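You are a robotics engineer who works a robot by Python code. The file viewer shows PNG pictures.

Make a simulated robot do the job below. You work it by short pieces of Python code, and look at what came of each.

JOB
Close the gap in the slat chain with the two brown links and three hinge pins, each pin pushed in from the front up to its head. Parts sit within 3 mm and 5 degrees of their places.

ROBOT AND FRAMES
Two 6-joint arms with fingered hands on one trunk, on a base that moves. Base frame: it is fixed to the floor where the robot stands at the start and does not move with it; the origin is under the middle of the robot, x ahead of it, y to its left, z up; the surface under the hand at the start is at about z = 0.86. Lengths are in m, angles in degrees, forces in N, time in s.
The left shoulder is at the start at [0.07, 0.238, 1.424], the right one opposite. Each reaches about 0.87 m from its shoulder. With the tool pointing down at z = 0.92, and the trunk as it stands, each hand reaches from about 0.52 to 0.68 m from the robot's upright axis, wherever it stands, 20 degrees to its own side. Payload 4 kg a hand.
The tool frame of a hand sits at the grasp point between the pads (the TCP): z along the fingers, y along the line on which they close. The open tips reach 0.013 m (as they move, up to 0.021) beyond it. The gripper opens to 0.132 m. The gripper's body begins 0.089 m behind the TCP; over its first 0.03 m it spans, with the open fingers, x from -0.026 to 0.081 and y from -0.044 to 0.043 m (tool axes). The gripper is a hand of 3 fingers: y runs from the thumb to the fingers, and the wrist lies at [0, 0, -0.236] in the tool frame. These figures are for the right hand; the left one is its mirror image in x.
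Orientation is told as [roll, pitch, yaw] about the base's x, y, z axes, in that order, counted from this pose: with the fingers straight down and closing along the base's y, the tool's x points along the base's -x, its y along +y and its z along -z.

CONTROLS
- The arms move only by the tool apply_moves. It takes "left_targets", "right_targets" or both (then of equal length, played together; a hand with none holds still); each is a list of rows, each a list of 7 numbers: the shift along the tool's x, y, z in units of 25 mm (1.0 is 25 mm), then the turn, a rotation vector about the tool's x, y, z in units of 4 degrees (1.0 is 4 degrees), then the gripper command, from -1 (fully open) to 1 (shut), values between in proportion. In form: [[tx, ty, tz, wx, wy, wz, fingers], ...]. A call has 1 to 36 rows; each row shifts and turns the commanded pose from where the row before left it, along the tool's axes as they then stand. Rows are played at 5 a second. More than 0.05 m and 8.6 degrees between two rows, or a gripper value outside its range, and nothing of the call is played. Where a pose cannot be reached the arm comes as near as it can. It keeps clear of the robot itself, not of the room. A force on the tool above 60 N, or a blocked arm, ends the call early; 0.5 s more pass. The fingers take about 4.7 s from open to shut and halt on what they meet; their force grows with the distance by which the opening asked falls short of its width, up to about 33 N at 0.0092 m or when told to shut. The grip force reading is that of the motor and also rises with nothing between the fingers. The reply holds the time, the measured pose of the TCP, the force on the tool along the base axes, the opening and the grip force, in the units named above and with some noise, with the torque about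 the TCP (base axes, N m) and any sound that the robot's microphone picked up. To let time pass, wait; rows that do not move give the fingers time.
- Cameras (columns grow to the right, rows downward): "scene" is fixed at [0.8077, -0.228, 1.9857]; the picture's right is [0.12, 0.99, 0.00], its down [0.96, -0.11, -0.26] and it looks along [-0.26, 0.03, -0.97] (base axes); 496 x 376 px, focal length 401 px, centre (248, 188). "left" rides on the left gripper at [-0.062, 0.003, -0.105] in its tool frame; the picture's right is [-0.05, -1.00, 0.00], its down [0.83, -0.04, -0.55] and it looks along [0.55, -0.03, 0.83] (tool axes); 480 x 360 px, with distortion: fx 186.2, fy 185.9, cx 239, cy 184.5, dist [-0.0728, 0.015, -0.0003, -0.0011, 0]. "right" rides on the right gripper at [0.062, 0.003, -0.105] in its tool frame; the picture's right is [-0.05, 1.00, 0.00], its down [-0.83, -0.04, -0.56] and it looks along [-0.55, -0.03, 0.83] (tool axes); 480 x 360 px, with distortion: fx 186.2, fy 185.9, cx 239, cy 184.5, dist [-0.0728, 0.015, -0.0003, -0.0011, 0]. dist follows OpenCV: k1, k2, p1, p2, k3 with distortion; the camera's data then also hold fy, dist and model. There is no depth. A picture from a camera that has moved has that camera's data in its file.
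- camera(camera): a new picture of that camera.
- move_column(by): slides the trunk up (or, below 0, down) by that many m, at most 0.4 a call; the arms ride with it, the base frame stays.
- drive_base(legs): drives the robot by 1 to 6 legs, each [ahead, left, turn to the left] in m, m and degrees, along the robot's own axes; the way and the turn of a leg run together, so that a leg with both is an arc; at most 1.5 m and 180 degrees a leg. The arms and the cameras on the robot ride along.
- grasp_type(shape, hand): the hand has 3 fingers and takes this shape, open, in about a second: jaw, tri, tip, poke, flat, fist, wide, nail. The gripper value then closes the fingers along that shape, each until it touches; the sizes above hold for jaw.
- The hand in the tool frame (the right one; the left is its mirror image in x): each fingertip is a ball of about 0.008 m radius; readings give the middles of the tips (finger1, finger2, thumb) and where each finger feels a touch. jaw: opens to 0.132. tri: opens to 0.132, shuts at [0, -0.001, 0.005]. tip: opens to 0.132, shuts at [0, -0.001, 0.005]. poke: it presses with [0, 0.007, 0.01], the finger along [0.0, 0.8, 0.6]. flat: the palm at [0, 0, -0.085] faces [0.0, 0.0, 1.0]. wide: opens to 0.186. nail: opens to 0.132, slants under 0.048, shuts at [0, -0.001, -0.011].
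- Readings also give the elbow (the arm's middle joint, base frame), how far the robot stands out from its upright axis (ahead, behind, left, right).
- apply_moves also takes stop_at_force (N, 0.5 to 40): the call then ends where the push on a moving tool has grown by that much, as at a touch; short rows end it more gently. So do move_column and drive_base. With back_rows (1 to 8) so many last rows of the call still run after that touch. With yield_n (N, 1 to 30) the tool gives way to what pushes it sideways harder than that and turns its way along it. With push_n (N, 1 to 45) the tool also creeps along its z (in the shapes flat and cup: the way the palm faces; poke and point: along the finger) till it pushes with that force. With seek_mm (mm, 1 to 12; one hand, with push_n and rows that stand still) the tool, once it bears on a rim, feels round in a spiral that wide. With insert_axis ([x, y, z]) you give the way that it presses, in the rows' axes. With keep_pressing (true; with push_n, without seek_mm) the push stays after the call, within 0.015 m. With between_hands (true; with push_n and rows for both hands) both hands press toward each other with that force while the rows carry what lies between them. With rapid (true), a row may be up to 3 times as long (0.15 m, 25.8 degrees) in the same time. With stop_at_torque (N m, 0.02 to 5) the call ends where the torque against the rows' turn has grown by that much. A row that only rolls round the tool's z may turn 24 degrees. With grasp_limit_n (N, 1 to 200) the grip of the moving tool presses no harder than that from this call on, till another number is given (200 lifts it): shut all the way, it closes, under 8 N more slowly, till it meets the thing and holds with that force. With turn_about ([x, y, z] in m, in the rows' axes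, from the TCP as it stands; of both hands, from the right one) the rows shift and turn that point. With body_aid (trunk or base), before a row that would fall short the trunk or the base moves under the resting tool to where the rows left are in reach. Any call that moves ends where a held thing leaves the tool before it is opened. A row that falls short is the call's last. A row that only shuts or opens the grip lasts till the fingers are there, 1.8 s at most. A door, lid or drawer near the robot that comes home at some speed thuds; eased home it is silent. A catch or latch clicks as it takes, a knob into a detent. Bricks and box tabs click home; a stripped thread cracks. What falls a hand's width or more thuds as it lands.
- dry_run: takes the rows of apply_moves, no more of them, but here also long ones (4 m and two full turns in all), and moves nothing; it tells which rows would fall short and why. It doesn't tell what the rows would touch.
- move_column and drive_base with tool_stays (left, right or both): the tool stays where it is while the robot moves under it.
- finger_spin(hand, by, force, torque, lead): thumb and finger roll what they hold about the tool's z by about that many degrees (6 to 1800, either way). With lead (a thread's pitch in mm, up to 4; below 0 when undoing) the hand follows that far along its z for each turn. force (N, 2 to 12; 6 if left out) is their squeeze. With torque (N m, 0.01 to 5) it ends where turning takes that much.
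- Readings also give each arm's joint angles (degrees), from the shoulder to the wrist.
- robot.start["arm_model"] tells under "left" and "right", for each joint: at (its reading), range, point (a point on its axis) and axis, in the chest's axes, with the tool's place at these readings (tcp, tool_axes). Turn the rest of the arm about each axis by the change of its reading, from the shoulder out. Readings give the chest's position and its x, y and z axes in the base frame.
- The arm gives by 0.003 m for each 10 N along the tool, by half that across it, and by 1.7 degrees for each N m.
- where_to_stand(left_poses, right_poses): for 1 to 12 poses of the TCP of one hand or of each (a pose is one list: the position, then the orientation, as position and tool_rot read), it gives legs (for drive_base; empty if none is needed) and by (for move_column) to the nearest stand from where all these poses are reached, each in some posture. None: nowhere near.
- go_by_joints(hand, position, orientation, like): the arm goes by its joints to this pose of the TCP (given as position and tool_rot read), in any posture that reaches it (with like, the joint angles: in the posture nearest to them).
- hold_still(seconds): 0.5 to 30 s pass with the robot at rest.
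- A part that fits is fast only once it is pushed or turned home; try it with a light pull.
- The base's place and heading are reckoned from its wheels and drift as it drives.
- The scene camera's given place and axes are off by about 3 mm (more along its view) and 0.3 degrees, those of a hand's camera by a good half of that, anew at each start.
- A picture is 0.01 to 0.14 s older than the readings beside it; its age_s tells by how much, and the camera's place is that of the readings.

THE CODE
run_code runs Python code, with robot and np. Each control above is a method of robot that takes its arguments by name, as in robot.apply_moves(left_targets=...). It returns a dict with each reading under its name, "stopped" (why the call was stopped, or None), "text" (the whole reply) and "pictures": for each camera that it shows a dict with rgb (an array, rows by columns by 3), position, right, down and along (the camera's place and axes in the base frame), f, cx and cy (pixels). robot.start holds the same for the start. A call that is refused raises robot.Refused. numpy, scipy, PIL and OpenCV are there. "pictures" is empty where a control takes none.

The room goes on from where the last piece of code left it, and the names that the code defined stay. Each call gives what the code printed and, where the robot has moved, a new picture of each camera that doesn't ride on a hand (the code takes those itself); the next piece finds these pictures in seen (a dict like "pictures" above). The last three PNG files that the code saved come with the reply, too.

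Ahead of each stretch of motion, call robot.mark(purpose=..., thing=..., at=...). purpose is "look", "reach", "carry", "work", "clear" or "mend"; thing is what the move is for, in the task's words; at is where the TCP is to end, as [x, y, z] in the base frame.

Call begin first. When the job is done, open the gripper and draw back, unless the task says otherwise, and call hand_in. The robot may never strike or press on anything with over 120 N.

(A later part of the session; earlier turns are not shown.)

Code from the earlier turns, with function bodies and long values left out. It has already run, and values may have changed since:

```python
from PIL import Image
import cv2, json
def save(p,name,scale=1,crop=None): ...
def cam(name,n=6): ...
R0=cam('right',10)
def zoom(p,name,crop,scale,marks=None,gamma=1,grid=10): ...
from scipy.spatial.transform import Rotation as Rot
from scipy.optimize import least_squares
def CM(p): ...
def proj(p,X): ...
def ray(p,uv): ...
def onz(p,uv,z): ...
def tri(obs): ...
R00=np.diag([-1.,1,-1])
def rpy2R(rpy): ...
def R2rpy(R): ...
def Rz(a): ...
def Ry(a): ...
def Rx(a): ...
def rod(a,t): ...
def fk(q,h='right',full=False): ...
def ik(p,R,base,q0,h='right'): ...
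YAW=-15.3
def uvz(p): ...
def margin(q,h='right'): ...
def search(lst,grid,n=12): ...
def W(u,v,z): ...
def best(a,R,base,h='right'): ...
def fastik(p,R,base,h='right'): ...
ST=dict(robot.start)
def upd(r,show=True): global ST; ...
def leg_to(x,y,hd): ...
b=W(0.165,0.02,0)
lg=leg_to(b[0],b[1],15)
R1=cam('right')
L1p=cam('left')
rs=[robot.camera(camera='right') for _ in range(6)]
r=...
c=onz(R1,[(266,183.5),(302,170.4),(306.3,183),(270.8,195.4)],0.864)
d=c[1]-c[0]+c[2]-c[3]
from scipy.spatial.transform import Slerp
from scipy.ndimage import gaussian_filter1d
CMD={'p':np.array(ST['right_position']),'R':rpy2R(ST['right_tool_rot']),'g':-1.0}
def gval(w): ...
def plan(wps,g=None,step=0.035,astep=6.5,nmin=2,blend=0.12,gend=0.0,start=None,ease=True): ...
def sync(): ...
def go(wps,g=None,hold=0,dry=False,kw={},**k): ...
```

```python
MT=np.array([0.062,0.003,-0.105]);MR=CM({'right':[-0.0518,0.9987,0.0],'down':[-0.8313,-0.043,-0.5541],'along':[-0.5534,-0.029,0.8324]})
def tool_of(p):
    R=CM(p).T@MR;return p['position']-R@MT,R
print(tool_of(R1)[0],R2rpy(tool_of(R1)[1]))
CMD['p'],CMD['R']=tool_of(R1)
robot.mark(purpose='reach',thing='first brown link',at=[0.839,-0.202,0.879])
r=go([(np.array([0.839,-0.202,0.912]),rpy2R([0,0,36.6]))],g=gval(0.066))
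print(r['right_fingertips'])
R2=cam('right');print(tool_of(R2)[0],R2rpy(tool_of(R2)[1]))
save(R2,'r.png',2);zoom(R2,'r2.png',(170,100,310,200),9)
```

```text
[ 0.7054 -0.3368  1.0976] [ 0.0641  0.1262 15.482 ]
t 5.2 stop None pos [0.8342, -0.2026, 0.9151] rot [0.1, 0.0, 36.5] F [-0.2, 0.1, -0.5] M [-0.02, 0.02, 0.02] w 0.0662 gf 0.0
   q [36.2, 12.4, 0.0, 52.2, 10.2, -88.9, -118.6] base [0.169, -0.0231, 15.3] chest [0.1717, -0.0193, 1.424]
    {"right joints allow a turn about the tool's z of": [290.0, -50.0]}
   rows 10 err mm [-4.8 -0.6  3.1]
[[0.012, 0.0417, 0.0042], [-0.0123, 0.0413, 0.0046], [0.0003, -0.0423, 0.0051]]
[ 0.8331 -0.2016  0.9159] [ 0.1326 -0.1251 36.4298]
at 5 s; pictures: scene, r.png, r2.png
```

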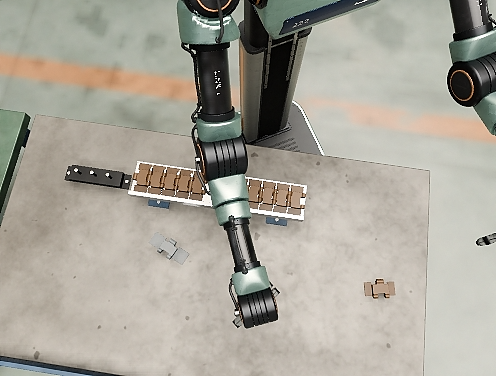

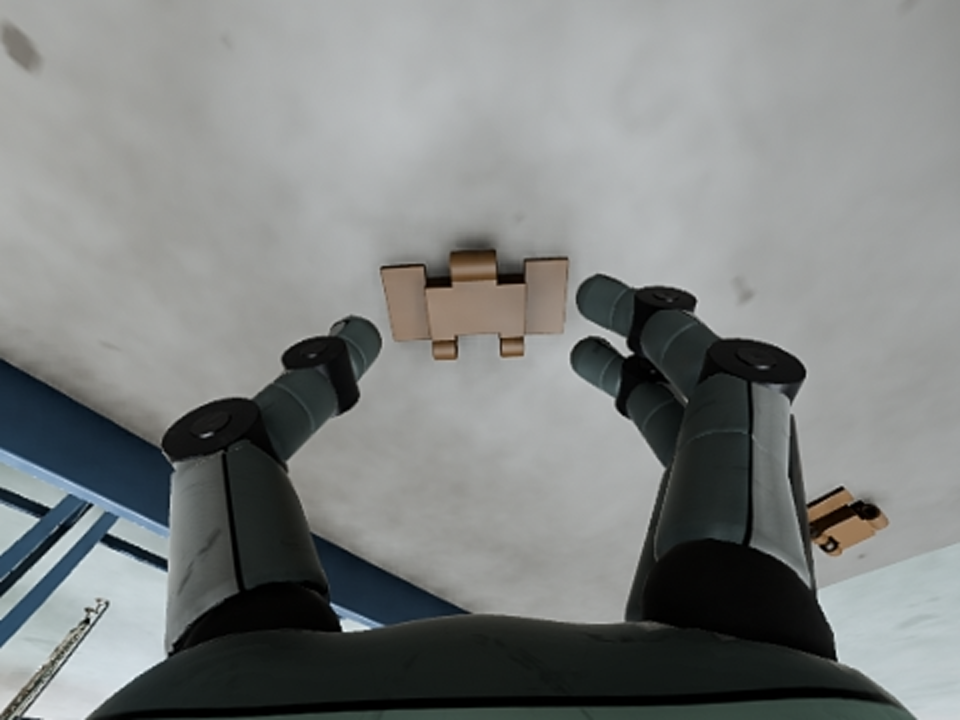

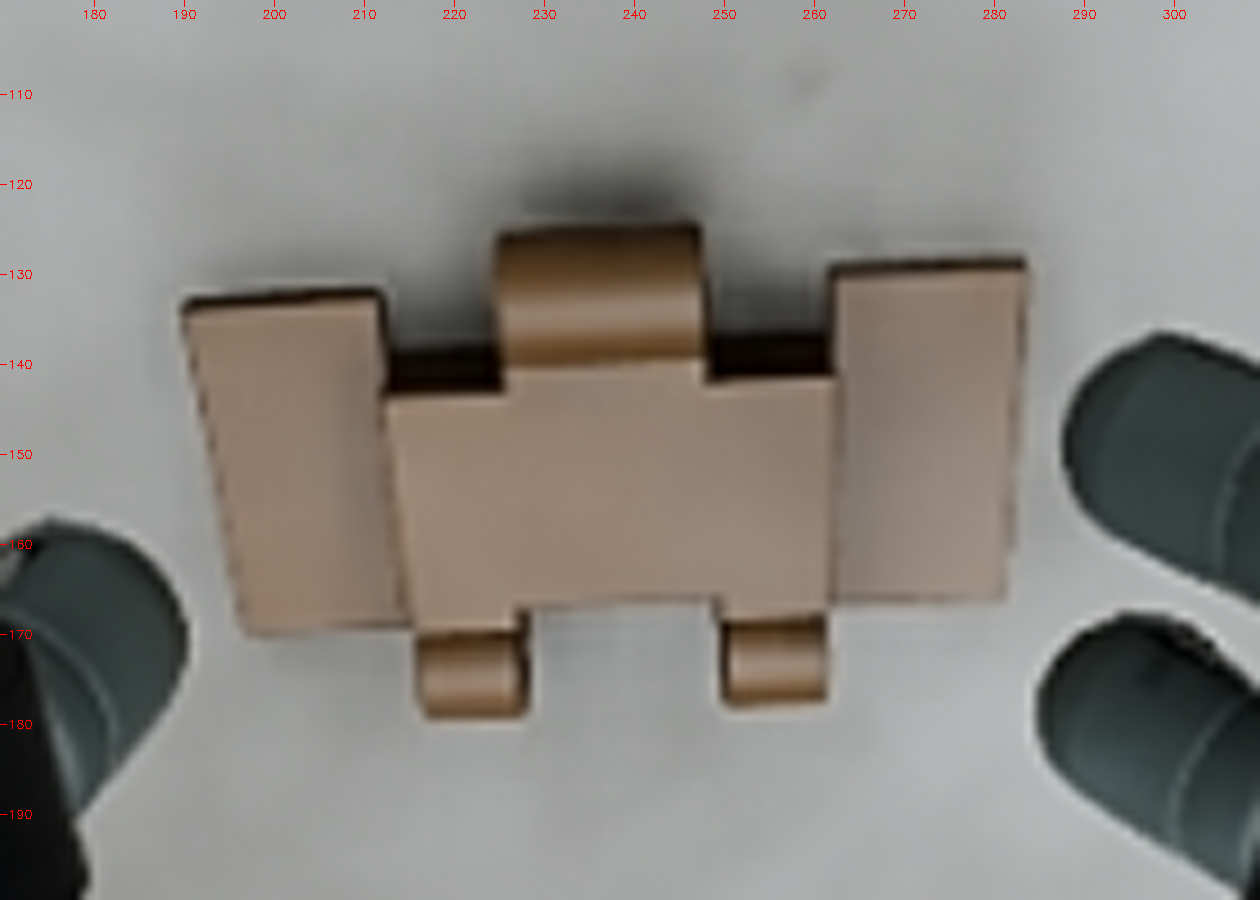

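```python
import shutil,os
print(shutil.which('gcc'),os.cpu_count())
R2b=cam('right');print(tool_of(R2b)[0],R2rpy(tool_of(R2b)[1]), np.abs(R2b['rgb'].astype(int)-R2['rgb']).mean())
c1=[(266,183.5),(302,170.4),(306.3,183),(270.8,195.4)]
c2=[(189.8,134.2),(283.6,129.4),(281.2,166.2),(196.8,170.2)]
for a,b in zip(c1,c2): print(tri([(R1,a),(R2,b)]))
for z in [0.862,0.864,0.866]:
    c=onz(R2,c2,z);print(z,c.mean(0),[round(np.linalg.norm(c[i]-c[(i+1)%4])*1000,1) for i in range(4)])
c=onz(R2,c2,0.864);d=c[1]-c[0]+c[2]-c[3];ps=np.degrees(np.arctan2(-d[0],d[1]));print(ps)
Rl=Rz(ps-90);o=np.r_[c.mean(0)[:2],0.86]
print('plate inner',(onz(R2,[(211.8,133),(261.8,130.5)],0.864)-o)@Rl*1000)
for z in [0.872,0.874,0.876]:
    print(z,((onz(R2,[(212.4,143.6),(262.3,141.1),(215.7,170.1),(261.4,168),(225.4,143),(248,141.9),(225.4,140.3),(247.8,139.3),(227,167),(249.7,166)],z)-o)@Rl*1000).round(1)[:,:2].tolist())
```

```text
None 2
[ 0.8331 -0.2016  0.9159] [ 0.1326 -0.1251 36.4298] 3.1601176697530864
(array([ 0.8511, -0.243 ,  0.8591]), [array([ 0.2, -0.2]), array([-0.6,  0.4])])
(array([ 0.8009, -0.1786,  0.8633]), [array([0.6, 0. ]), array([-1.4, -0.4])])
(array([ 0.8299, -0.1557,  0.8612]), [array([0.4, 0.1]), array([-0.8, -0.4])])
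(array([ 0.8842, -0.2205,  0.8535]), [array([ 0.1, -0.2]), array([-0.3,  0.3])])
0.862 [ 0.8395 -0.199   0.862 ] [np.float64(81.7), np.float64(36.1), np.float64(82.2), np.float64(36.2)]
0.864 [ 0.8387 -0.1994  0.864 ] [np.float64(80.7), np.float64(35.7), np.float64(81.2), np.float64(35.8)]
0.866 [ 0.838  -0.1999  0.866 ] [np.float64(79.7), np.float64(35.2), np.float64(80.2), np.float64(35.3)]
36.45610673802858
plate inner [[ 21.2439 -17.792    4.    ]
 [-21.6463 -17.716    4.    ]]
0.872 [[20.6, -11.2], [-21.3, -11.2], [20.9, 14.4], [-20.8, 14.4], [9.6, -11.1], [-9.3, -11.1], [9.4, -13.5], [-9.2, -13.4], [10.3, 11.7], [-10.2, 11.8]]
0.874 [[20.3, -12.0], [-21.1, -12.0], [20.6, 13.3], [-20.6, 13.3], [9.5, -11.9], [-9.3, -11.9], [9.2, -14.2], [-9.2, -14.1], [10.1, 10.6], [-10.2, 10.7]]
0.876 [[19.9, -12.8], [-20.8, -12.8], [20.2, 12.1], [-20.4, 12.2], [9.3, -12.7], [-9.2, -12.6], [9.1, -15.0], [-9.1, -14.9], [9.9, 9.6], [-10.1, 9.6]]
at 5 s; pictures: none, as the robot has not moved
```

```python
def look(n=5):
    p=cam('right',n);t,R=tool_of(p);p['t']=t;p['R']=R;print('   cam tool',t,R2rpy(R).round(2));return p
def rebase(p):
    t,R=tool_of(p);CMD['p']=t.copy();CMD['R']=R.copy()
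rebase(R2)
o=np.array([0.8399,-0.1988,0]);tg=o+Rl@[0,0.002,0]
robot.mark(purpose='reach',thing='first brown link',at=[float(tg[0]),float(tg[1]),0.876])
r=go([(tg+[0,0,0.885],rpy2R([0,0,36.45]))],g=gval(0.054),step=0.012)
print(r['right_fingertips'])
R3=look();zoom(R3,'r2.png',(165,110,315,210),8)
```

```text
t 6.6 stop None pos [0.8436, -0.1971, 0.8843] rot [0.1, 0.0, 36.5] F [0.9, -0.2, 0.0] M [-0.02, -0.01, -0.01] w 0.0541 gf 0.0
   q [41.5, 11.2, 0.0, 37.5, 8.6, -79.6, -120.0] base [0.169, -0.0232, 15.3] chest [0.1718, -0.0192, 1.424]
    {"right joints allow a turn about the tool's z of": [290.0, -50.0]}
   rows 5 err mm [ 2.1  0.5 -0.7]
[[0.0113, 0.0356, 0.0058], [-0.0117, 0.0348, 0.0045], [-0.0001, -0.0363, 0.0047]]
   cam tool [ 0.8433 -0.1977  0.8837] [ 0.17 -0.02 36.49]
at 7 s; pictures: scene, r2.png
```

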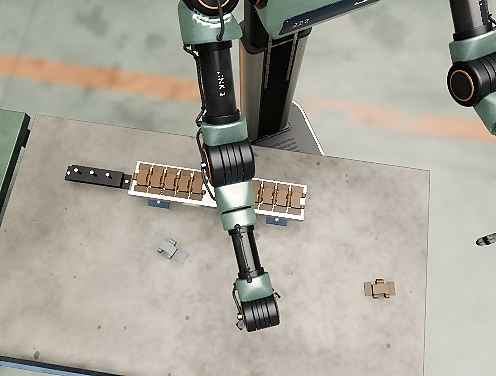

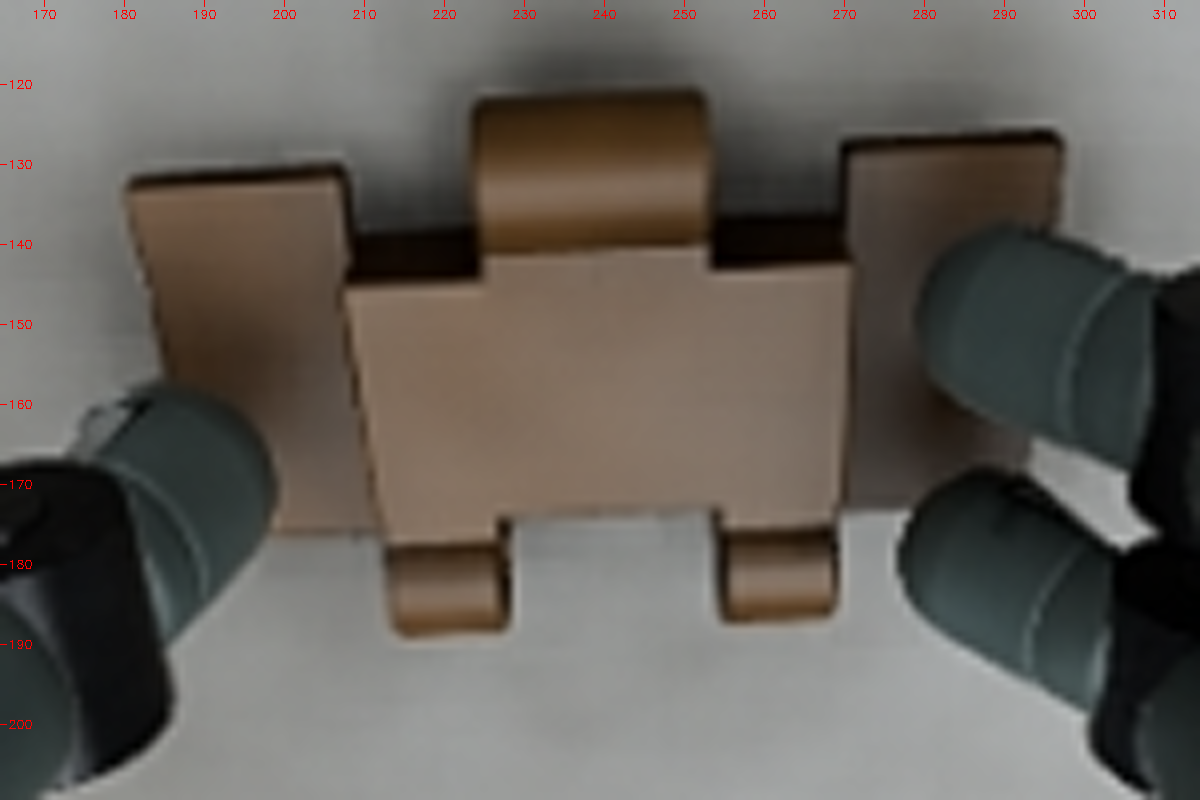

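```python
from scipy.ndimage import map_coordinates,binary_dilation,binary_opening
G=dict(W=41.3,P=18.2,t=3.0,B=21.1,Wi=21.8,b1=11.8,b2=14.1,h=12.2,rk=6.5,ha=9.5,k1=9.5,k2=10.4,pit=19.05,rh=3.3)
def prims(G):
    g=G;bx=[]
    for s in (1,-1):
        bx.append((sorted([s*g['Wi'],s*g['W']]),[-g['P'],g['P']],[0,g['t']]))
        bx.append((sorted([s*g['k2'],s*g['B']]),[-g['b1'],g['b2']],[0,g['h']]))
    bx.append(([-g['B'],g['B']],[-g['b1'],g['b1']],[0,g['h']]))
    bx.append(([-g['W'],g['W']],[-g['b1'],g['b1']],[0,g['t']]))
    bx.append(([-g['k1'],g['k1']],[-g['b2'],0],[0,g['h']]))
    cy=[([-g['k1'],g['k1']],-g['pit']),([g['k2'],g['B']],g['pit']),([-g['B'],-g['k2']],g['pit'])]
    return np.array(bx,float),cy
def cast(o,d,G):
    bx,cy=prims(G);T=np.full(len(d),np.inf);C=np.zeros(len(d),int);inv=1/np.where(np.abs(d)<1e-12,1e-12,d)
    for b in bx:
        t1=(b[:,0]-o)*inv;t2=(b[:,1]-o)*inv;tn=np.minimum(t1,t2);tf=np.maximum(t1,t2).min(1);ax=tn.argmax(1);tn=tn.max(1)
        m=(tn<tf)&(tn>0)&(tn<T);T[m]=tn[m];C[m]=np.where(ax[m]==2,1,2)
    for (a0,a1),b in cy:
        oo=o[1:]-[b,G['ha']];A=(d[:,1:]**2).sum(1);Bq=d[:,1:]@oo;D=Bq**2-A*(oo@oo-G['rk']**2);s=np.sqrt(np.maximum(D,0))
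        c0=(-Bq-s)/A;c1=(-Bq+s)/A;t1=(a0-o[0])*inv[:,0];t2=(a1-o[0])*inv[:,0];an=np.minimum(t1,t2);af=np.maximum(t1,t2)
        tn=np.maximum(c0,an);m=(D>0)&(tn<np.minimum(c1,af))&(tn>0)&(tn<T);T[m]=tn[m];C[m]=np.where(c0[m]>an[m],3,2)
    return T,C
def edges(G,o):
    g=G;S=[]
    def seg(a,b,n):
        a=np.array(a,float);b=np.array(b,float);t=np.linspace(.12,.88,n)[:,None];S.append((a+t*(b-a),np.tile((b-a)/np.linalg.norm(b-a),(n,1))))
    for s in (1,-1):
        for z in (0,g['t']):
            seg([s*g['W'],-g['P'],z],[s*g['W'],g['P'],z],18)
            for e in (1,-1):
                seg([s*g['W'],e*g['P'],z],[s*g['Wi'],e*g['P'],z],12)
                seg([s*g['Wi'],e*g['P'],z],[s*g['Wi'],e*g['b2'],z],2)
        for z in (0,g['h']):
            seg([s*g['k1'],-g['b1'],z],[s*g['B'],-g['b1'],z],7)
            seg([0,g['b1'],z],[s*g['k2'],g['b1'],z],7)
        for z in (g['t'],g['h']): seg([s*g['B'],-g['b1'],z],[s*g['B'],g['b1'],z],12)
    for (a0,a1),b in prims(G)[1]:
        oo=o[1:]-[b,g['ha']];ph=np.arctan2(oo[1],oo[0]);al=np.arccos(g['rk']/np.linalg.norm(oo))
        for an in (ph-al,ph+al):
            q=[b+g['rk']*np.cos(an),g['ha']+g['rk']*np.sin(an)];seg([a0]+q,[a1]+q,10 if b<0 else 6)
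        an=np.linspace(0,2*np.pi,20,endpoint=False)
        for a in (a0,a1): S.append((np.c_[an*0+a,b+g['rk']*np.cos(an),g['ha']+g['rk']*np.sin(an)],np.c_[an*0,-np.sin(an),np.cos(an)]))
    return np.vstack([s[0] for s in S]),np.vstack([s[1] for s in S])
def castall(p,uv,poses,G):
    d=ray(p,uv);T=np.full(len(d),np.inf);C=np.zeros(len(d),int)
    for t,R in poses:
        a,c=cast((p['position']-t)@R*1000,d@R,G);m=a<T;T[m]=a[m];C[m]=c[m]
    return T,C
def fingermask(p):
    im=cv2.GaussianBlur(p['rgb'].astype(float),(0,0),.8)
    m=(im[...,0]-im[...,2]<3)&(im.mean(2)<95)
    return binary_dilation(binary_opening(m,np.ones((5,5))),iterations=3)
def eproj(p,pose,G):
    t,R=pose;X,D=edges(G,(p['position']-t)@R*1000);return proj(p,t+X@R.T/1000),t+X@R.T/1000,D@R.T
def match(p,poses,G,rad=2.,use=None):
    lum=p['rgb'].astype(float).mean(2);fm=p.setdefault('fm',None)
    if fm is None: fm=p['fm']=fingermask(p)
    out=[]
    for k,ps in enumerate(poses):
        if use is not None and k not in use: out.append(None);continue
        uv,X,D=eproj(p,ps,G);tn=proj(p,X+D*1e-4)-uv;tn/=np.linalg.norm(tn,axis=1)[:,None]+1e-12;n=np.c_[-tn[:,1],tn[:,0]]
        cz=(X-p['position'])@CM(p).T
        ok=(uv[:,0]>4)&(uv[:,0]<lum.shape[1]-5)&(uv[:,1]>4)&(uv[:,1]<lum.shape[0]-5)&(cz[:,2]>0.4*np.linalg.norm(cz,axis=1))
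        uv=np.where(ok[:,None],uv,100.)
        T,_=castall(p,uv,poses,G);ok&=T>np.linalg.norm(X-p['position'],axis=1)*1000-1.0
        _,ca=castall(p,uv+.5*n,poses,G);_,cb=castall(p,uv-.5*n,poses,G);_,ca2=castall(p,uv+1.5*n,poses,G);_,cb2=castall(p,uv-1.5*n,poses,G)
        br=np.array([3,2,0,1.5]);sg=np.sign(br[ca]-br[cb]);ok&=(np.abs(br[ca]-br[cb])>=1)&(ca==ca2)&(cb==cb2)
        ok&=~fm[np.round(uv[:,1]).astype(int),np.round(uv[:,0]).astype(int)]
        i=np.where(ok)[0];s=np.arange(-rad-.5,rad+.51,.1)
        Q=uv[i,None]+s[None,:,None]*n[i,None];I=map_coordinates(lum,[Q[...,1],Q[...,0]],order=3,mode='nearest')
        gr=(I[:,10:]-I[:,:-10])*sg[i,None];j=gr.argmax(1) if len(i) else np.zeros(0,int);gm=gr.max(1) if len(i) else np.zeros(0)
        k2=(gm>12)&(j>0)&(j<gr.shape[1]-1);i=i[k2];off=s[5:-5][j[k2]]
        out.append((i,uv[i]+off[:,None]*n[i],n[i]))
    return out
def fit(model,x0,pics,rads=(3,2,1.5,1.2),prior=None,use=None):
    x=np.array(x0,float)
    for rad in rads:
        Gx,PS=model(x);M=[match(p,ps,Gx,rad,use) for p,ps in zip(pics,PS)]
        def f(x):
            Gx,PS=model(x);r=[]
            for p,ps,m in zip(pics,PS,M):
                for pose,mm in zip(ps,m):
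                    if mm is None: continue
                    i,q,n=mm;r.append(((eproj(p,pose,Gx)[0][i]-q)*n).sum(1))
            if prior: r.append(prior(x))
            return np.concatenate(r)
        s=least_squares(f,x,loss='soft_l1',f_scale=.25,diff_step=None,x_scale=1.0,max_nfev=25);x=s.x
    sd=np.sqrt(np.diag(np.linalg.pinv(s.jac.T@s.jac)))*0.3
    print('   fit n',len(s.fun),'rms',np.sqrt(np.mean(s.fun**2)).round(2),'med',np.median(np.abs(s.fun)).round(2))
    return x,sd,M
def overlay(p,poses,G,name,crop,scale,M=None,extra=[],gamma=1):
    zoom(p,name,crop,scale,marks=extra,gamma=gamma);im=np.array(Image.open(name))
    for k,ps in enumerate(poses):
        uv,X,D=eproj(p,ps,G);T,_=castall(p,np.clip(uv,-20,500),poses,G);vis=T>np.linalg.norm(X-p['position'],axis=1)*1000-1.0
        for q in ((uv[vis]-crop[:2]+.5)*scale-.5):
            if np.abs(q).max()<5000: cv2.circle(im,(int(round(q[0])),int(round(q[1]))),1,(0,255,0),-1)
        if M and M[k] is not None:
            for q in ((M[k][1]-crop[:2]+.5)*scale-.5): cv2.circle(im,(int(round(q[0])),int(round(q[1]))),1,(255,0,0),-1)
    Image.fromarray(im).save(name)
def dpose(ps,x):
    t,R=ps;return t+R@np.array(x[:3])/1000,R@Rot.from_rotvec(np.radians(x[3:6])).as_matrix()
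P0=(np.array([0.8399,-0.1988,0.858]),Rl)
PS=[]
for p in (R2,R3):
    x,sd,M=fit(lambda x:(G,[[dpose(P0,np.r_[x[:3],0,0,x[3]])]]),np.zeros(4),[p],rads=(4,3,2,1.5));print(x,sd);PS.append(dpose(P0,np.r_[x[:3],0,0,x[3]]))
keys=['P','t','B','Wi','b1','h','rk','ha','k1','k2']
def model(x):
    g=dict(G);g.update(zip(keys,x[8:]));return g,[[dpose(PS[0],np.r_[x[:3],0,0,x[3]])],[dpose(PS[1],np.r_[x[4:7],0,0,x[7]])]]
xx=np.r_[np.zeros(8),[G[k] for k in keys]]
x,sd,M=fit(model,xx,[R2,R3],prior=lambda x:(x-xx)[8:]*.1);print(x[:8]);print({k:(round(a,2),round(b,2)) for k,a,b in zip(keys,x[8:].tolist(),sd[8:].tolist())})
g,ps=model(x);overlay(R3,ps[1],g,'r.png',(165,110,315,210),8,M[1]);overlay(R2,ps[0],g,'r2.png',(175,110,295,190),10,M[0])
print('link',ps[0][0][0],ps[1][0][0],'TCP in link',(R3['t']-ps[1][0][0])@ps[1][0][1]*1000)
```

```text
fit n 172 rms 0.37 med 0.2
[-0.0836 -0.5592  1.0612 -0.1949] [0.046  0.0964 0.1983 0.1133]
   fit n 114 rms 0.45 med 0.3
[ 0.4266 -0.8757 -0.2898 -0.1254] [0.048  0.1007 0.1997 0.1151]
   fit n 378 rms 0.24 med 0.11
[-0.099  -1.7712  3.5043  0.1693 -0.0352 -1.6697  3.3524  0.0886]
{'P': (19.84, 0.11), 't': (-0.0, 0.14), 'B': (20.6, 0.07), 'Wi': (21.17, 0.1), 'b1': (11.43, 0.05), 'h': (13.13, 0.2), 'rk': (5.82, 0.06), 'ha': (9.06, 0.22), 'k1': (9.13, 0.06), 'k2': (9.84, 0.09)}
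link [ 0.8379 -0.2     0.8626] [ 0.8381 -0.2006  0.8611] TCP in link [ 0.7123  5.9319 22.6512]
at 7 s; pictures: r.png, r2.png
```

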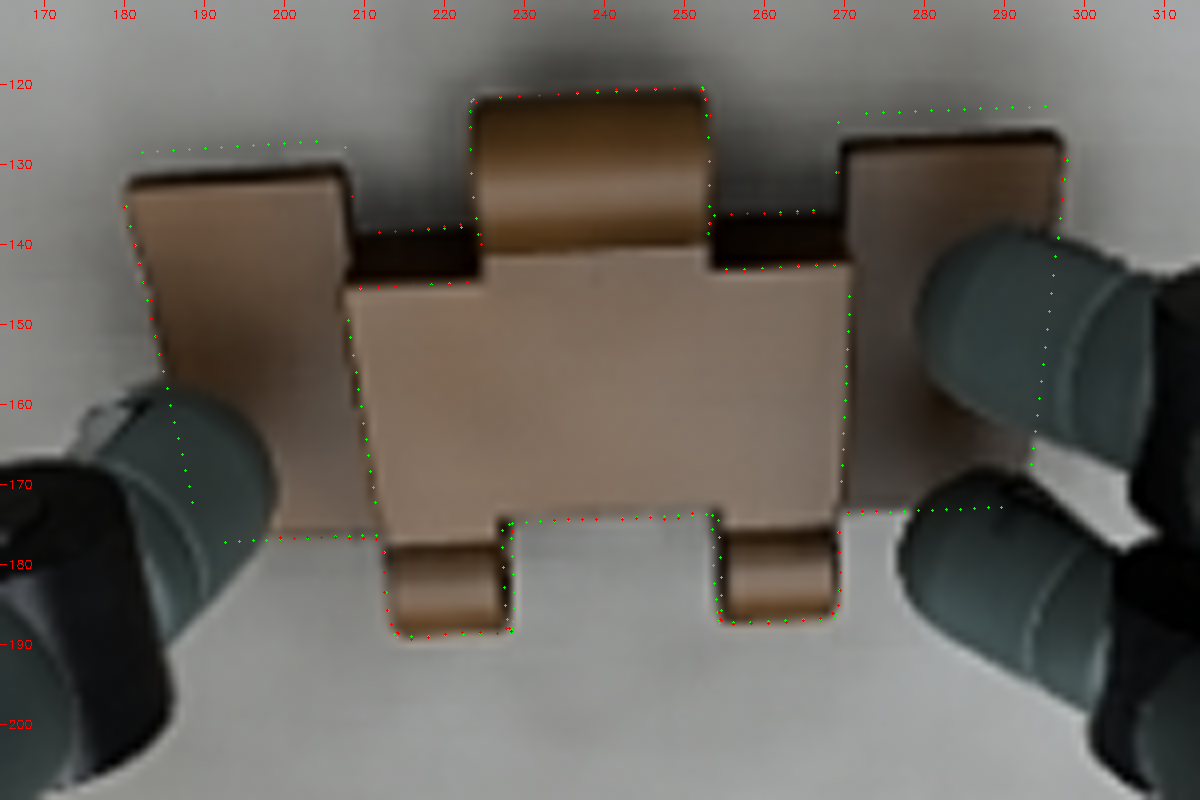

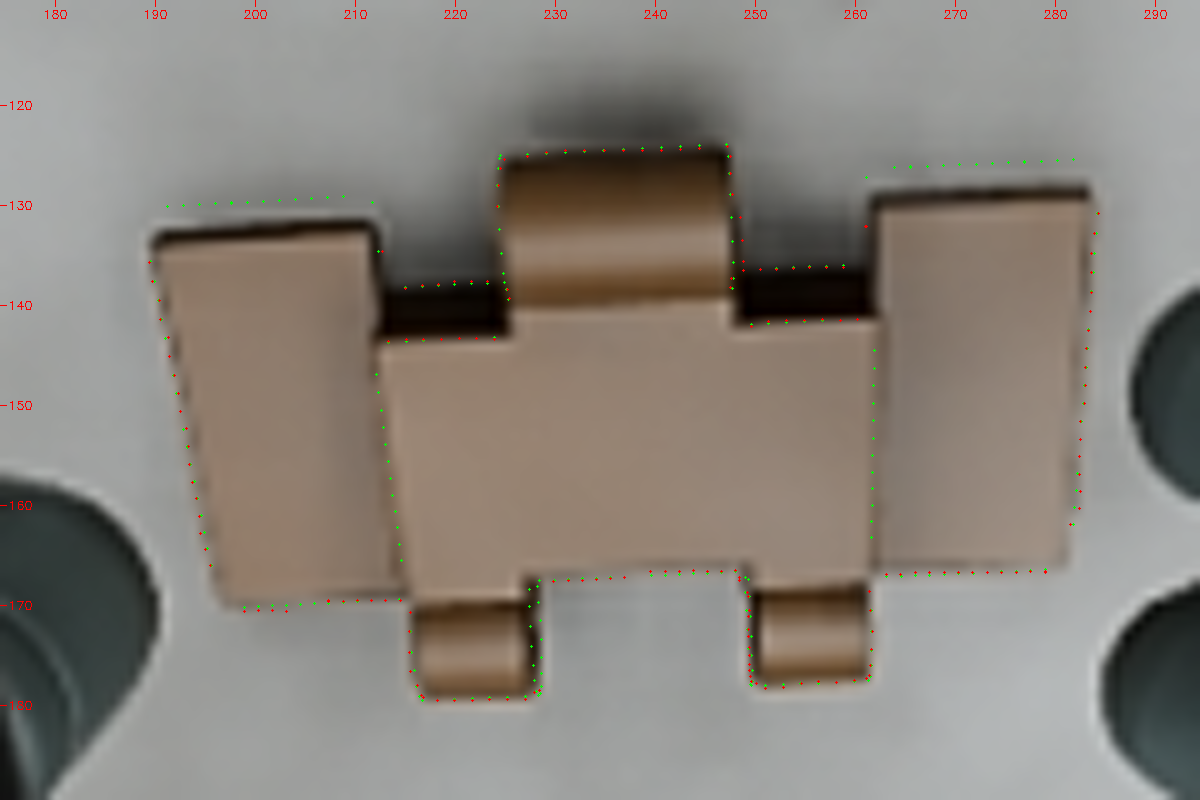

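```python
import inspect
def match(p,poses,G,rad=2.,use=None):
    lum=p['rgb'].astype(float).mean(2);fm=p.setdefault('fm',None)
    if fm is None: fm=p['fm']=fingermask(p)
    out=[]
    for k,ps in enumerate(poses):
        if use is not None and k not in use: out.append(None);continue
        uv,X,D=eproj(p,ps,G);tn=proj(p,X+D*1e-4)-uv;tn/=np.linalg.norm(tn,axis=1)[:,None]+1e-12;n=np.c_[-tn[:,1],tn[:,0]]
        cz=(X-p['position'])@CM(p).T
        ok=(uv[:,0]>4)&(uv[:,0]<lum.shape[1]-5)&(uv[:,1]>4)&(uv[:,1]<lum.shape[0]-5)&(cz[:,2]>0.4*np.linalg.norm(cz,axis=1))
        if not ok.any(): out.append(None);continue
        uv=np.where(ok[:,None],uv,100.)
        T,_=castall(p,uv,poses,G);ok&=T>np.linalg.norm(X-p['position'],axis=1)*1000-1.0
        _,ca=castall(p,uv+.25*n,poses,G);_,cb=castall(p,uv-.25*n,poses,G);_,ca2=castall(p,uv+.8*n,poses,G);_,cb2=castall(p,uv-.8*n,poses,G)
        br=np.array([3,2,0,1.5]);sg=np.sign(br[ca]-br[cb]);ok&=(np.abs(br[ca]-br[cb])>=1)&(ca==ca2)&(cb==cb2)
        ok&=~fm[np.round(uv[:,1]).astype(int),np.round(uv[:,0]).astype(int)]
        i=np.where(ok)[0];s=np.arange(-rad-.5,rad+.51,.1)
        if not len(i): out.append(None);continue
        Q=uv[i,None]+s[None,:,None]*n[i,None];I=map_coordinates(lum,[Q[...,1],Q[...,0]],order=3,mode='nearest')
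        gr=(I[:,10:]-I[:,:-10])*sg[i,None];j=gr.argmax(1);gm=gr.max(1)
        k2=(gm>12)&(j>0)&(j<gr.shape[1]-1);i=i[k2];off=s[5:-5][j[k2]]
        out.append((i,uv[i]+off[:,None]*n[i],n[i]*sg[i,None]))
    return out
# chain in R0: links -6..-2 and 1..5 (index i centre at (i+.5)*pitch)
CH=[-6,-5,-4,-3,-2,1,2,3,4,5]
def chain(C,ids=CH,pit=38.1): return [dpose(C,[0,(i+.5)*pit,0,0,0,0]) for i in ids]
obs=[((220.2,106),(-41.3,-5.5*38.1-18.2,3)),((382.4,147),(-41.3,1.5*38.1-18.2,3)),((467.5,169.8),(-41.3,5.5*38.1+18.2,3)),((211.7,158.5),(41.3,-5.5*38.1-18.2,3)),((222,122.7),(-21.1,-5.5*38.1-11.8,13)),((319.3,130),(-41.3,-2*38.1,3))]
C0=(W(.573,-.125,.935),Rz(YAW))
s=least_squares(lambda x:np.concatenate([proj(R0,dpose(dpose(C0,np.r_[x[:3],0,0,x[3]]),np.r_[X,0,0,0])[0])[0]-uv for uv,X in obs]),np.zeros(4));print(s.x,s.fun.round(1))
C0=dpose(C0,np.r_[s.x[:3],0,0,s.x[3]])
obs=[((356.5,5),(21.8,1.5*38.1-18.2,3)),((367,5.5),(21.1,1.5*38.1-11.8,13)),((444.5,4.7),(-21.1,3.5*38.1-11.8,13)),((463.5,26.7),(-21.1,4.5*38.1-11.8,13)),((464,82.5),(10.4,5.5*38.1+11.8,13))]
s=least_squares(lambda x:np.concatenate([proj(R1,dpose(dpose(C0,np.r_[x[:3],0,0,x[3]]),np.r_[X,0,0,0])[0])[0]-uv for uv,X in obs]),np.zeros(4));print(s.x,s.fun.round(1))
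C1=dpose(C0,np.r_[s.x[:3],0,0,s.x[3]])
def d4(ps,x): return dpose(ps,np.r_[x[:3],0,0,x[3]])
keys=['W','P','t','B','Wi','b1','h','rk','ha','k1','k2']
G['h']=13.
def model(x):
    g=dict(G);g.update(zip(keys,x[16:]));return g,[[d4(PS[0],x[:4])],[d4(PS[1],x[4:8])],chain(d4(C0,x[8:12])),chain(d4(C1,x[12:16]),[1,2,3,4,5])]
xx=np.r_[np.zeros(16),[G[k] for k in keys]]
x,sd,M=fit(model,xx,[R2,R3,R0,R1],rads=(2.5,1.5,1.2),prior=lambda x:(x-xx)[16:]*.3);print(x[:16]);print({k:(round(a,2),round(b,2)) for k,a,b in zip(keys,x[16:].tolist(),sd[16:].tolist())})
g,ps=model(x);overlay(R3,ps[1],g,'r.png',(165,110,315,210),8,M[1]);overlay(R0,ps[2],g,'r2.png',(195,85,480,220),5,M[2]);overlay(R1,ps[3],g,'r3.png',(335,0,480,125),8,M[3])
print('link',ps[0][0][0],ps[1][0][0],'TCP in link',(R3['t']-ps[1][0][0])@ps[1][0][1]*1000)
print(d4(C0,x[8:12])[0],d4(C1,x[12:16])[0])
```

```text
[ 0.5441  6.6192 -8.5188 -0.2886] [-0.  -0.   0.5 -0.2 -0.5 -0.1 -0.1 -0.1 -0.4  0.3  0.5  0. ]
[ 1.8713  1.3312 -1.6073  0.6503] [ 0.4  0.3 -0.5  0.3  0.4 -0.1  0.3 -0.6 -0.8  0.2]
   fit n 1748 rms 0.32 med 0.18
[-0.0908 -0.1708 -0.8806  0.046  -0.0509 -0.28   -0.6306  0.1119 -0.7679 -0.6955  0.3807  0.0643 -0.1075 -0.1798 -0.1427 -0.2204]
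{'W': (41.32, 0.09), 'P': (17.97, 0.03), 't': (4.24, 0.12), 'B': (21.6, 0.05), 'Wi': (22.06, 0.08), 'b1': (11.59, 0.03), 'h': (14.1, 0.13), 'rk': (6.41, 0.05), 'ha': (10.17, 0.13), 'k1': (9.14, 0.04), 'k2': (10.52, 0.04)}
link [ 0.8392 -0.1991  0.8582] [ 0.8392 -0.1998  0.8571] TCP in link [ 0.7278  4.5419 26.6342]
[ 0.5211 -0.266   0.9269] [ 0.524  -0.2649  0.9247]
at 7 s; pictures: r.png, r2.png, r3.png
```

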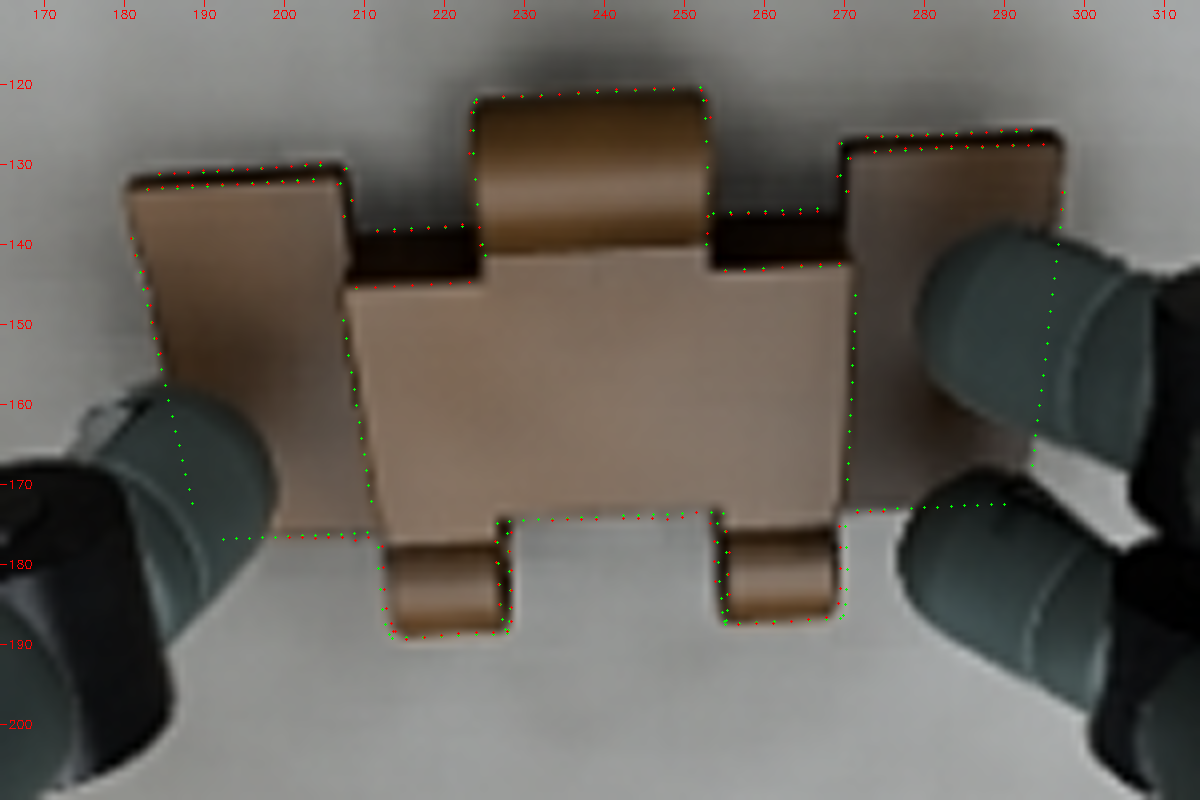

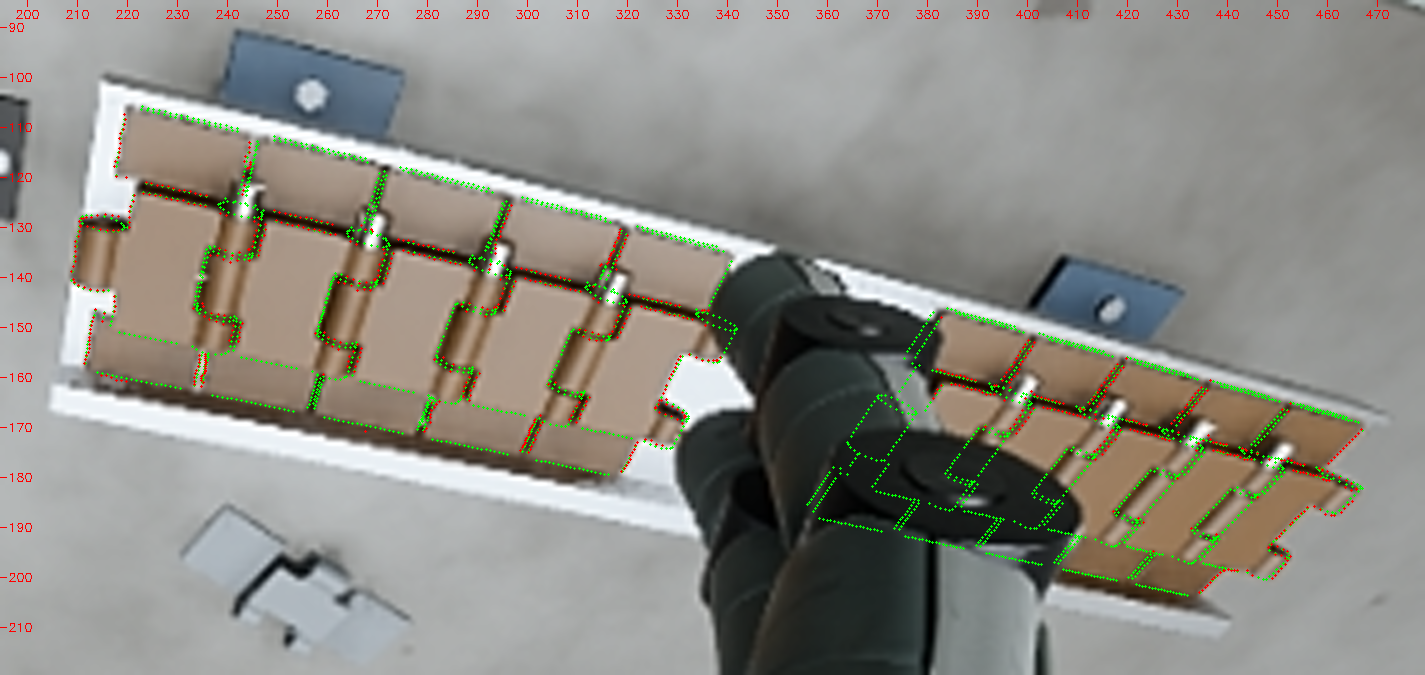

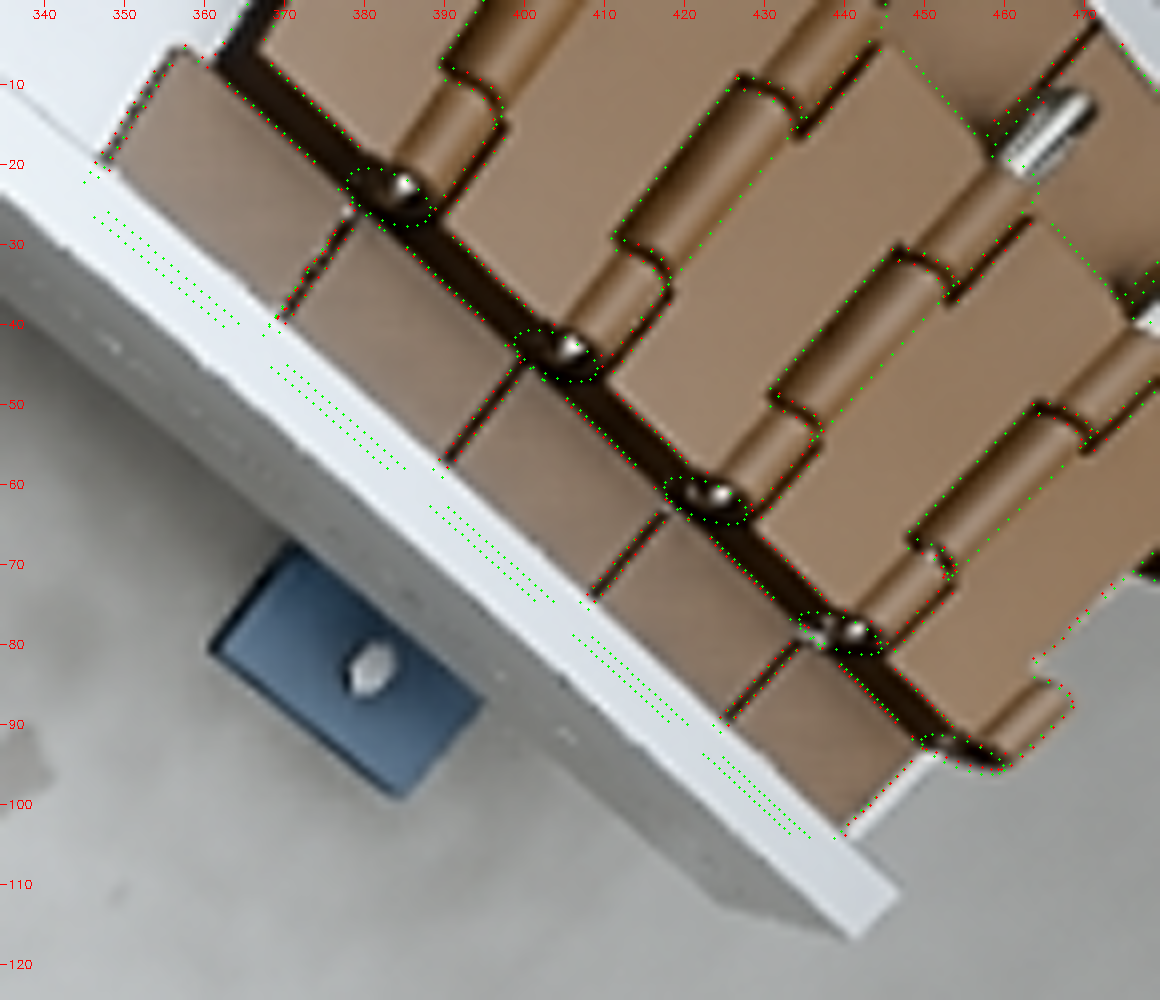

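```python
G.update(W=41.2,P=18.0,t=3.8,B=21.2,Wi=22.0,b1=11.6,h=13.7,rk=6.3,ha=9.9,k1=9.25,k2=10.45)
def ballpts(p,c,r,angs,rad=4):
    t,R=tool_of(p);C=t+R@c;d=C-p['position'];L=np.linalg.norm(d);d/=L
    e1=CM(p)[0]-d*(CM(p)[0]@d);e1/=np.linalg.norm(e1);e2=np.cross(d,e1);a=np.radians(angs)
    uv=proj(p,C+r*L/np.sqrt(L*L-r*r)*(np.cos(a)[:,None]*e1+np.sin(a)[:,None]*e2));n=uv-proj(p,C);n/=np.linalg.norm(n,axis=1)[:,None]
    s=np.arange(-rad-.5,rad+.51,.1);Q=uv[:,None]+s[None,:,None]*n[:,None];I=map_coordinates(p['rgb'].astype(float).mean(2),[Q[...,1],Q[...,0]],order=3)
    off=s[5:-5][(I[:,10:]-I[:,:-10]).argmax(1)];q=uv+off[:,None]*n
    D=ray(p,q)@R
    sol=np.linalg.lstsq(D,np.ones(len(D)),rcond=None)[0];ca=1/np.linalg.norm(sol)
    return uv,q,sol*ca,np.sqrt(1-ca*ca)
obs=[];mk=[]
for p,w in ((R2,0.033),(R1,0.066)):
    for c,r,an in (([0.012,w+.0083,.005],.008,np.arange(110,250,10)),([-0.012,w+.0083,.005],.008,np.arange(130,250,10)),([0,-w-.009,.004],.009,np.arange(-70,40,10))):
        if w>.05: an=np.arange(160,270,10) if c[1]>0 else np.arange(-90,20,10)
        uv,q,d,sa=ballpts(p,np.array(c),r,an);obs.append((np.array(c),ray(p,q)@tool_of(p)[1]));L=np.linalg.norm(np.array(c)-MT)
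        print(c,'r est',round(sa*L*1000,2),'offset',((MT+d*L-c)*1000).round(2))
        if p is R2: mk+=[uv]+[[a] for a in q[::3]]
zoom(R2,'r.png',(150,120,330,215),7,marks=mk)
def f(x):
    r=[]
    for c,D in obs:
        v=c*1000-MT*1000-x[:3];r.append(np.linalg.norm(np.cross(D,v),axis=1)-(x[3] if c[1]>0 else x[4]))
    return np.r_[np.concatenate(r),x[:3]*.1]
s=least_squares(f,[0,0,0,8,9]);print(s.x,np.std(s.fun))
```

```text
[0.012, 0.0413, 0.005] r est 7.85 offset [ 1.46 -1.56  1.18]
[-0.012, 0.0413, 0.005] r est 7.58 offset [ 2.13 -1.7   1.97]
[0, -0.042, 0.004] r est 8.81 offset [ 2.18 -0.39  1.05]
[0.012, 0.0743, 0.005] r est 7.87 offset [ 1.3  -1.61  1.6 ]
[-0.012, 0.0743, 0.005] r est 8.07 offset [ 1.75 -1.21  1.93]
[0, -0.075, 0.004] r est 9.0 offset [1.9  0.06 1.1 ]
[-0.9638  0.9724 -3.0739  7.8716  8.8351] 0.22063318966897127
at 7 s; pictures: r.png
```

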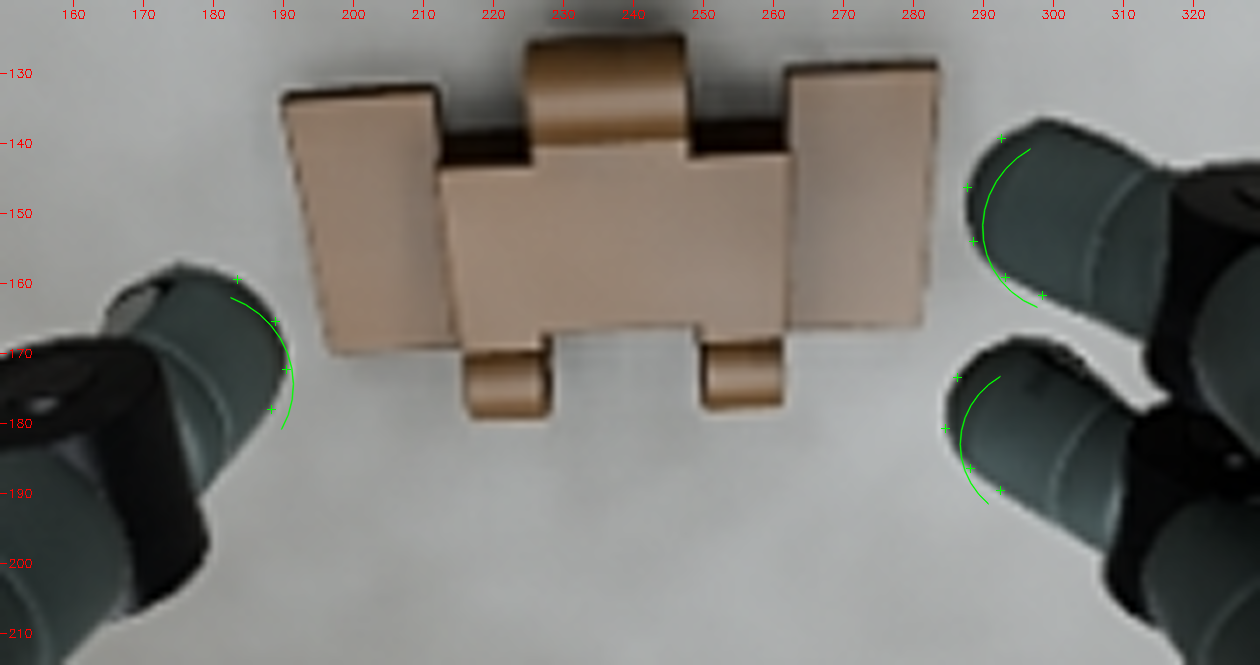

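```python
DC=np.array([-0.001,0.001,-0.003])
def fixcam(p):
    if p.get('fixed'): return p
    t,R=tool_of(p);p['t']=t;p['R']=R;p['position']=p['position']+R@DC;p['fixed']=True;return p
for p in (R0,R1,R2,R3): fixcam(p)
def look(n=5):
    p=fixcam(cam('right',n));print('   cam tool',p['t'],R2rpy(p['R']).round(2));return p
def rebase(p): CMD['p']=p['t'].copy();CMD['R']=p['R'].copy()
Pl=(ps[1][0][0]+R3['R']@DC,ps[1][0][1])
x,sd,M=fit(lambda x:(G,[[d4(Pl,x)]]),np.zeros(4),[R3],rads=(2,1.5));Pl=d4(Pl,x);print(Pl[0],(R3['t']-Pl[0])@Pl[1]*1000)
rebase(R3)
tg=dpose(Pl,[0,2,15.8,0,0,0])[0]
r=go([(tg,Pl[1]@Rz(90)@R00)],step=0.0015,ease=False,kw=dict(stop_at_force=3));print(r['text'][-900:])
R4=look();x,sd,M=fit(lambda x:(G,[[d4(Pl,x)]]),np.zeros(4),[R4]);P4=d4(Pl,x);print(P4[0],(R4['t']-P4[0])@P4[1]*1000)
overlay(R4,[P4],G,'r.png',(165,110,315,210),8,M[0])
```

```text
fit n 180 rms 0.29 med 0.2
[ 0.8393 -0.1985  0.8608] [ 1.7061  3.69   22.9291]
t 8.5 stop stopped in row 6 (right hand): the force on the tool changed by as much as was asked; the commanded pose now lies on the row's line, as far along as the tool got pos [0.8425, -0.1975, 0.879] rot [-0.1, 0.3, 36.4] F [0.6, -0.3, 0.2] M [0.03, -0.02, 0.01] w 0.0541 gf 0.0
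   q [41.8, 10.9, 0.0, 36.0, 8.0, -78.6, -119.9] base [0.169, -0.0231, 15.3] chest [0.172, -0.0192, 1.424]
    {"right joints allow a turn about the tool's z of": [290.0, -50.0], 'stopped in row 6 (right hand)': "the force on the tool changed by as much as was asked; the commanded pose now lies on the row's line, as far along as the tool got"}
   rows 6 err mm [ 1.6 -0.2  2.4]
8]
right_position: [0.8425, -0.1975, 0.879]
right_tool_rot: [-0.1, 0.3, 36.4]
right_ft_force: [0.6, -0.3, 0.2]
right_moment: [0.03, -0.02, 0.01]
right_gripper_width: 0.0541
right_gripper_force: 0.0
right_shape: jaw
right_fingertips: [[0.0113, 0.0356, 0.0058], [-0.0117, 0.0348, 0.0045], [-0.0001, -0.0363, 0.0047]]
right_joint angles: [41.8, 10.9, 0.0, 36.0, 8.0, -78.6, -119.9]
right_elbow: [0.5372, -0.226, 1.2076]
right joints allow a turn about the tool's z of: [290.0, -50.0]
trunk travel left (down, up): [-0.87, 0.07]
robot x, y, heading: [0.169, -0.0231, 15.3]
stands out: [0.744, 0.27, 0.321, 0.422]
chest position: [0.172, -0.0192, 1.424]
chest axes: [[0.9638, 0.2666, -0.0038], [-0.2666, 0.9638, 0.0004], [0.0037, 0.0006, 1.0]]
stopped in row 6 (right hand): the force on the tool changed by as much as was asked; the commanded pose now lies on the row's line, as far along as the tool got
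   cam tool [ 0.8413 -0.197   0.8777] [-0.11  0.48 36.43]
   fit n 177 rms 0.3 med 0.19
[ 0.8387 -0.1978  0.8603] [ 0.8945  2.5909 17.4198]
at 9 s; pictures: scene, r.png
```

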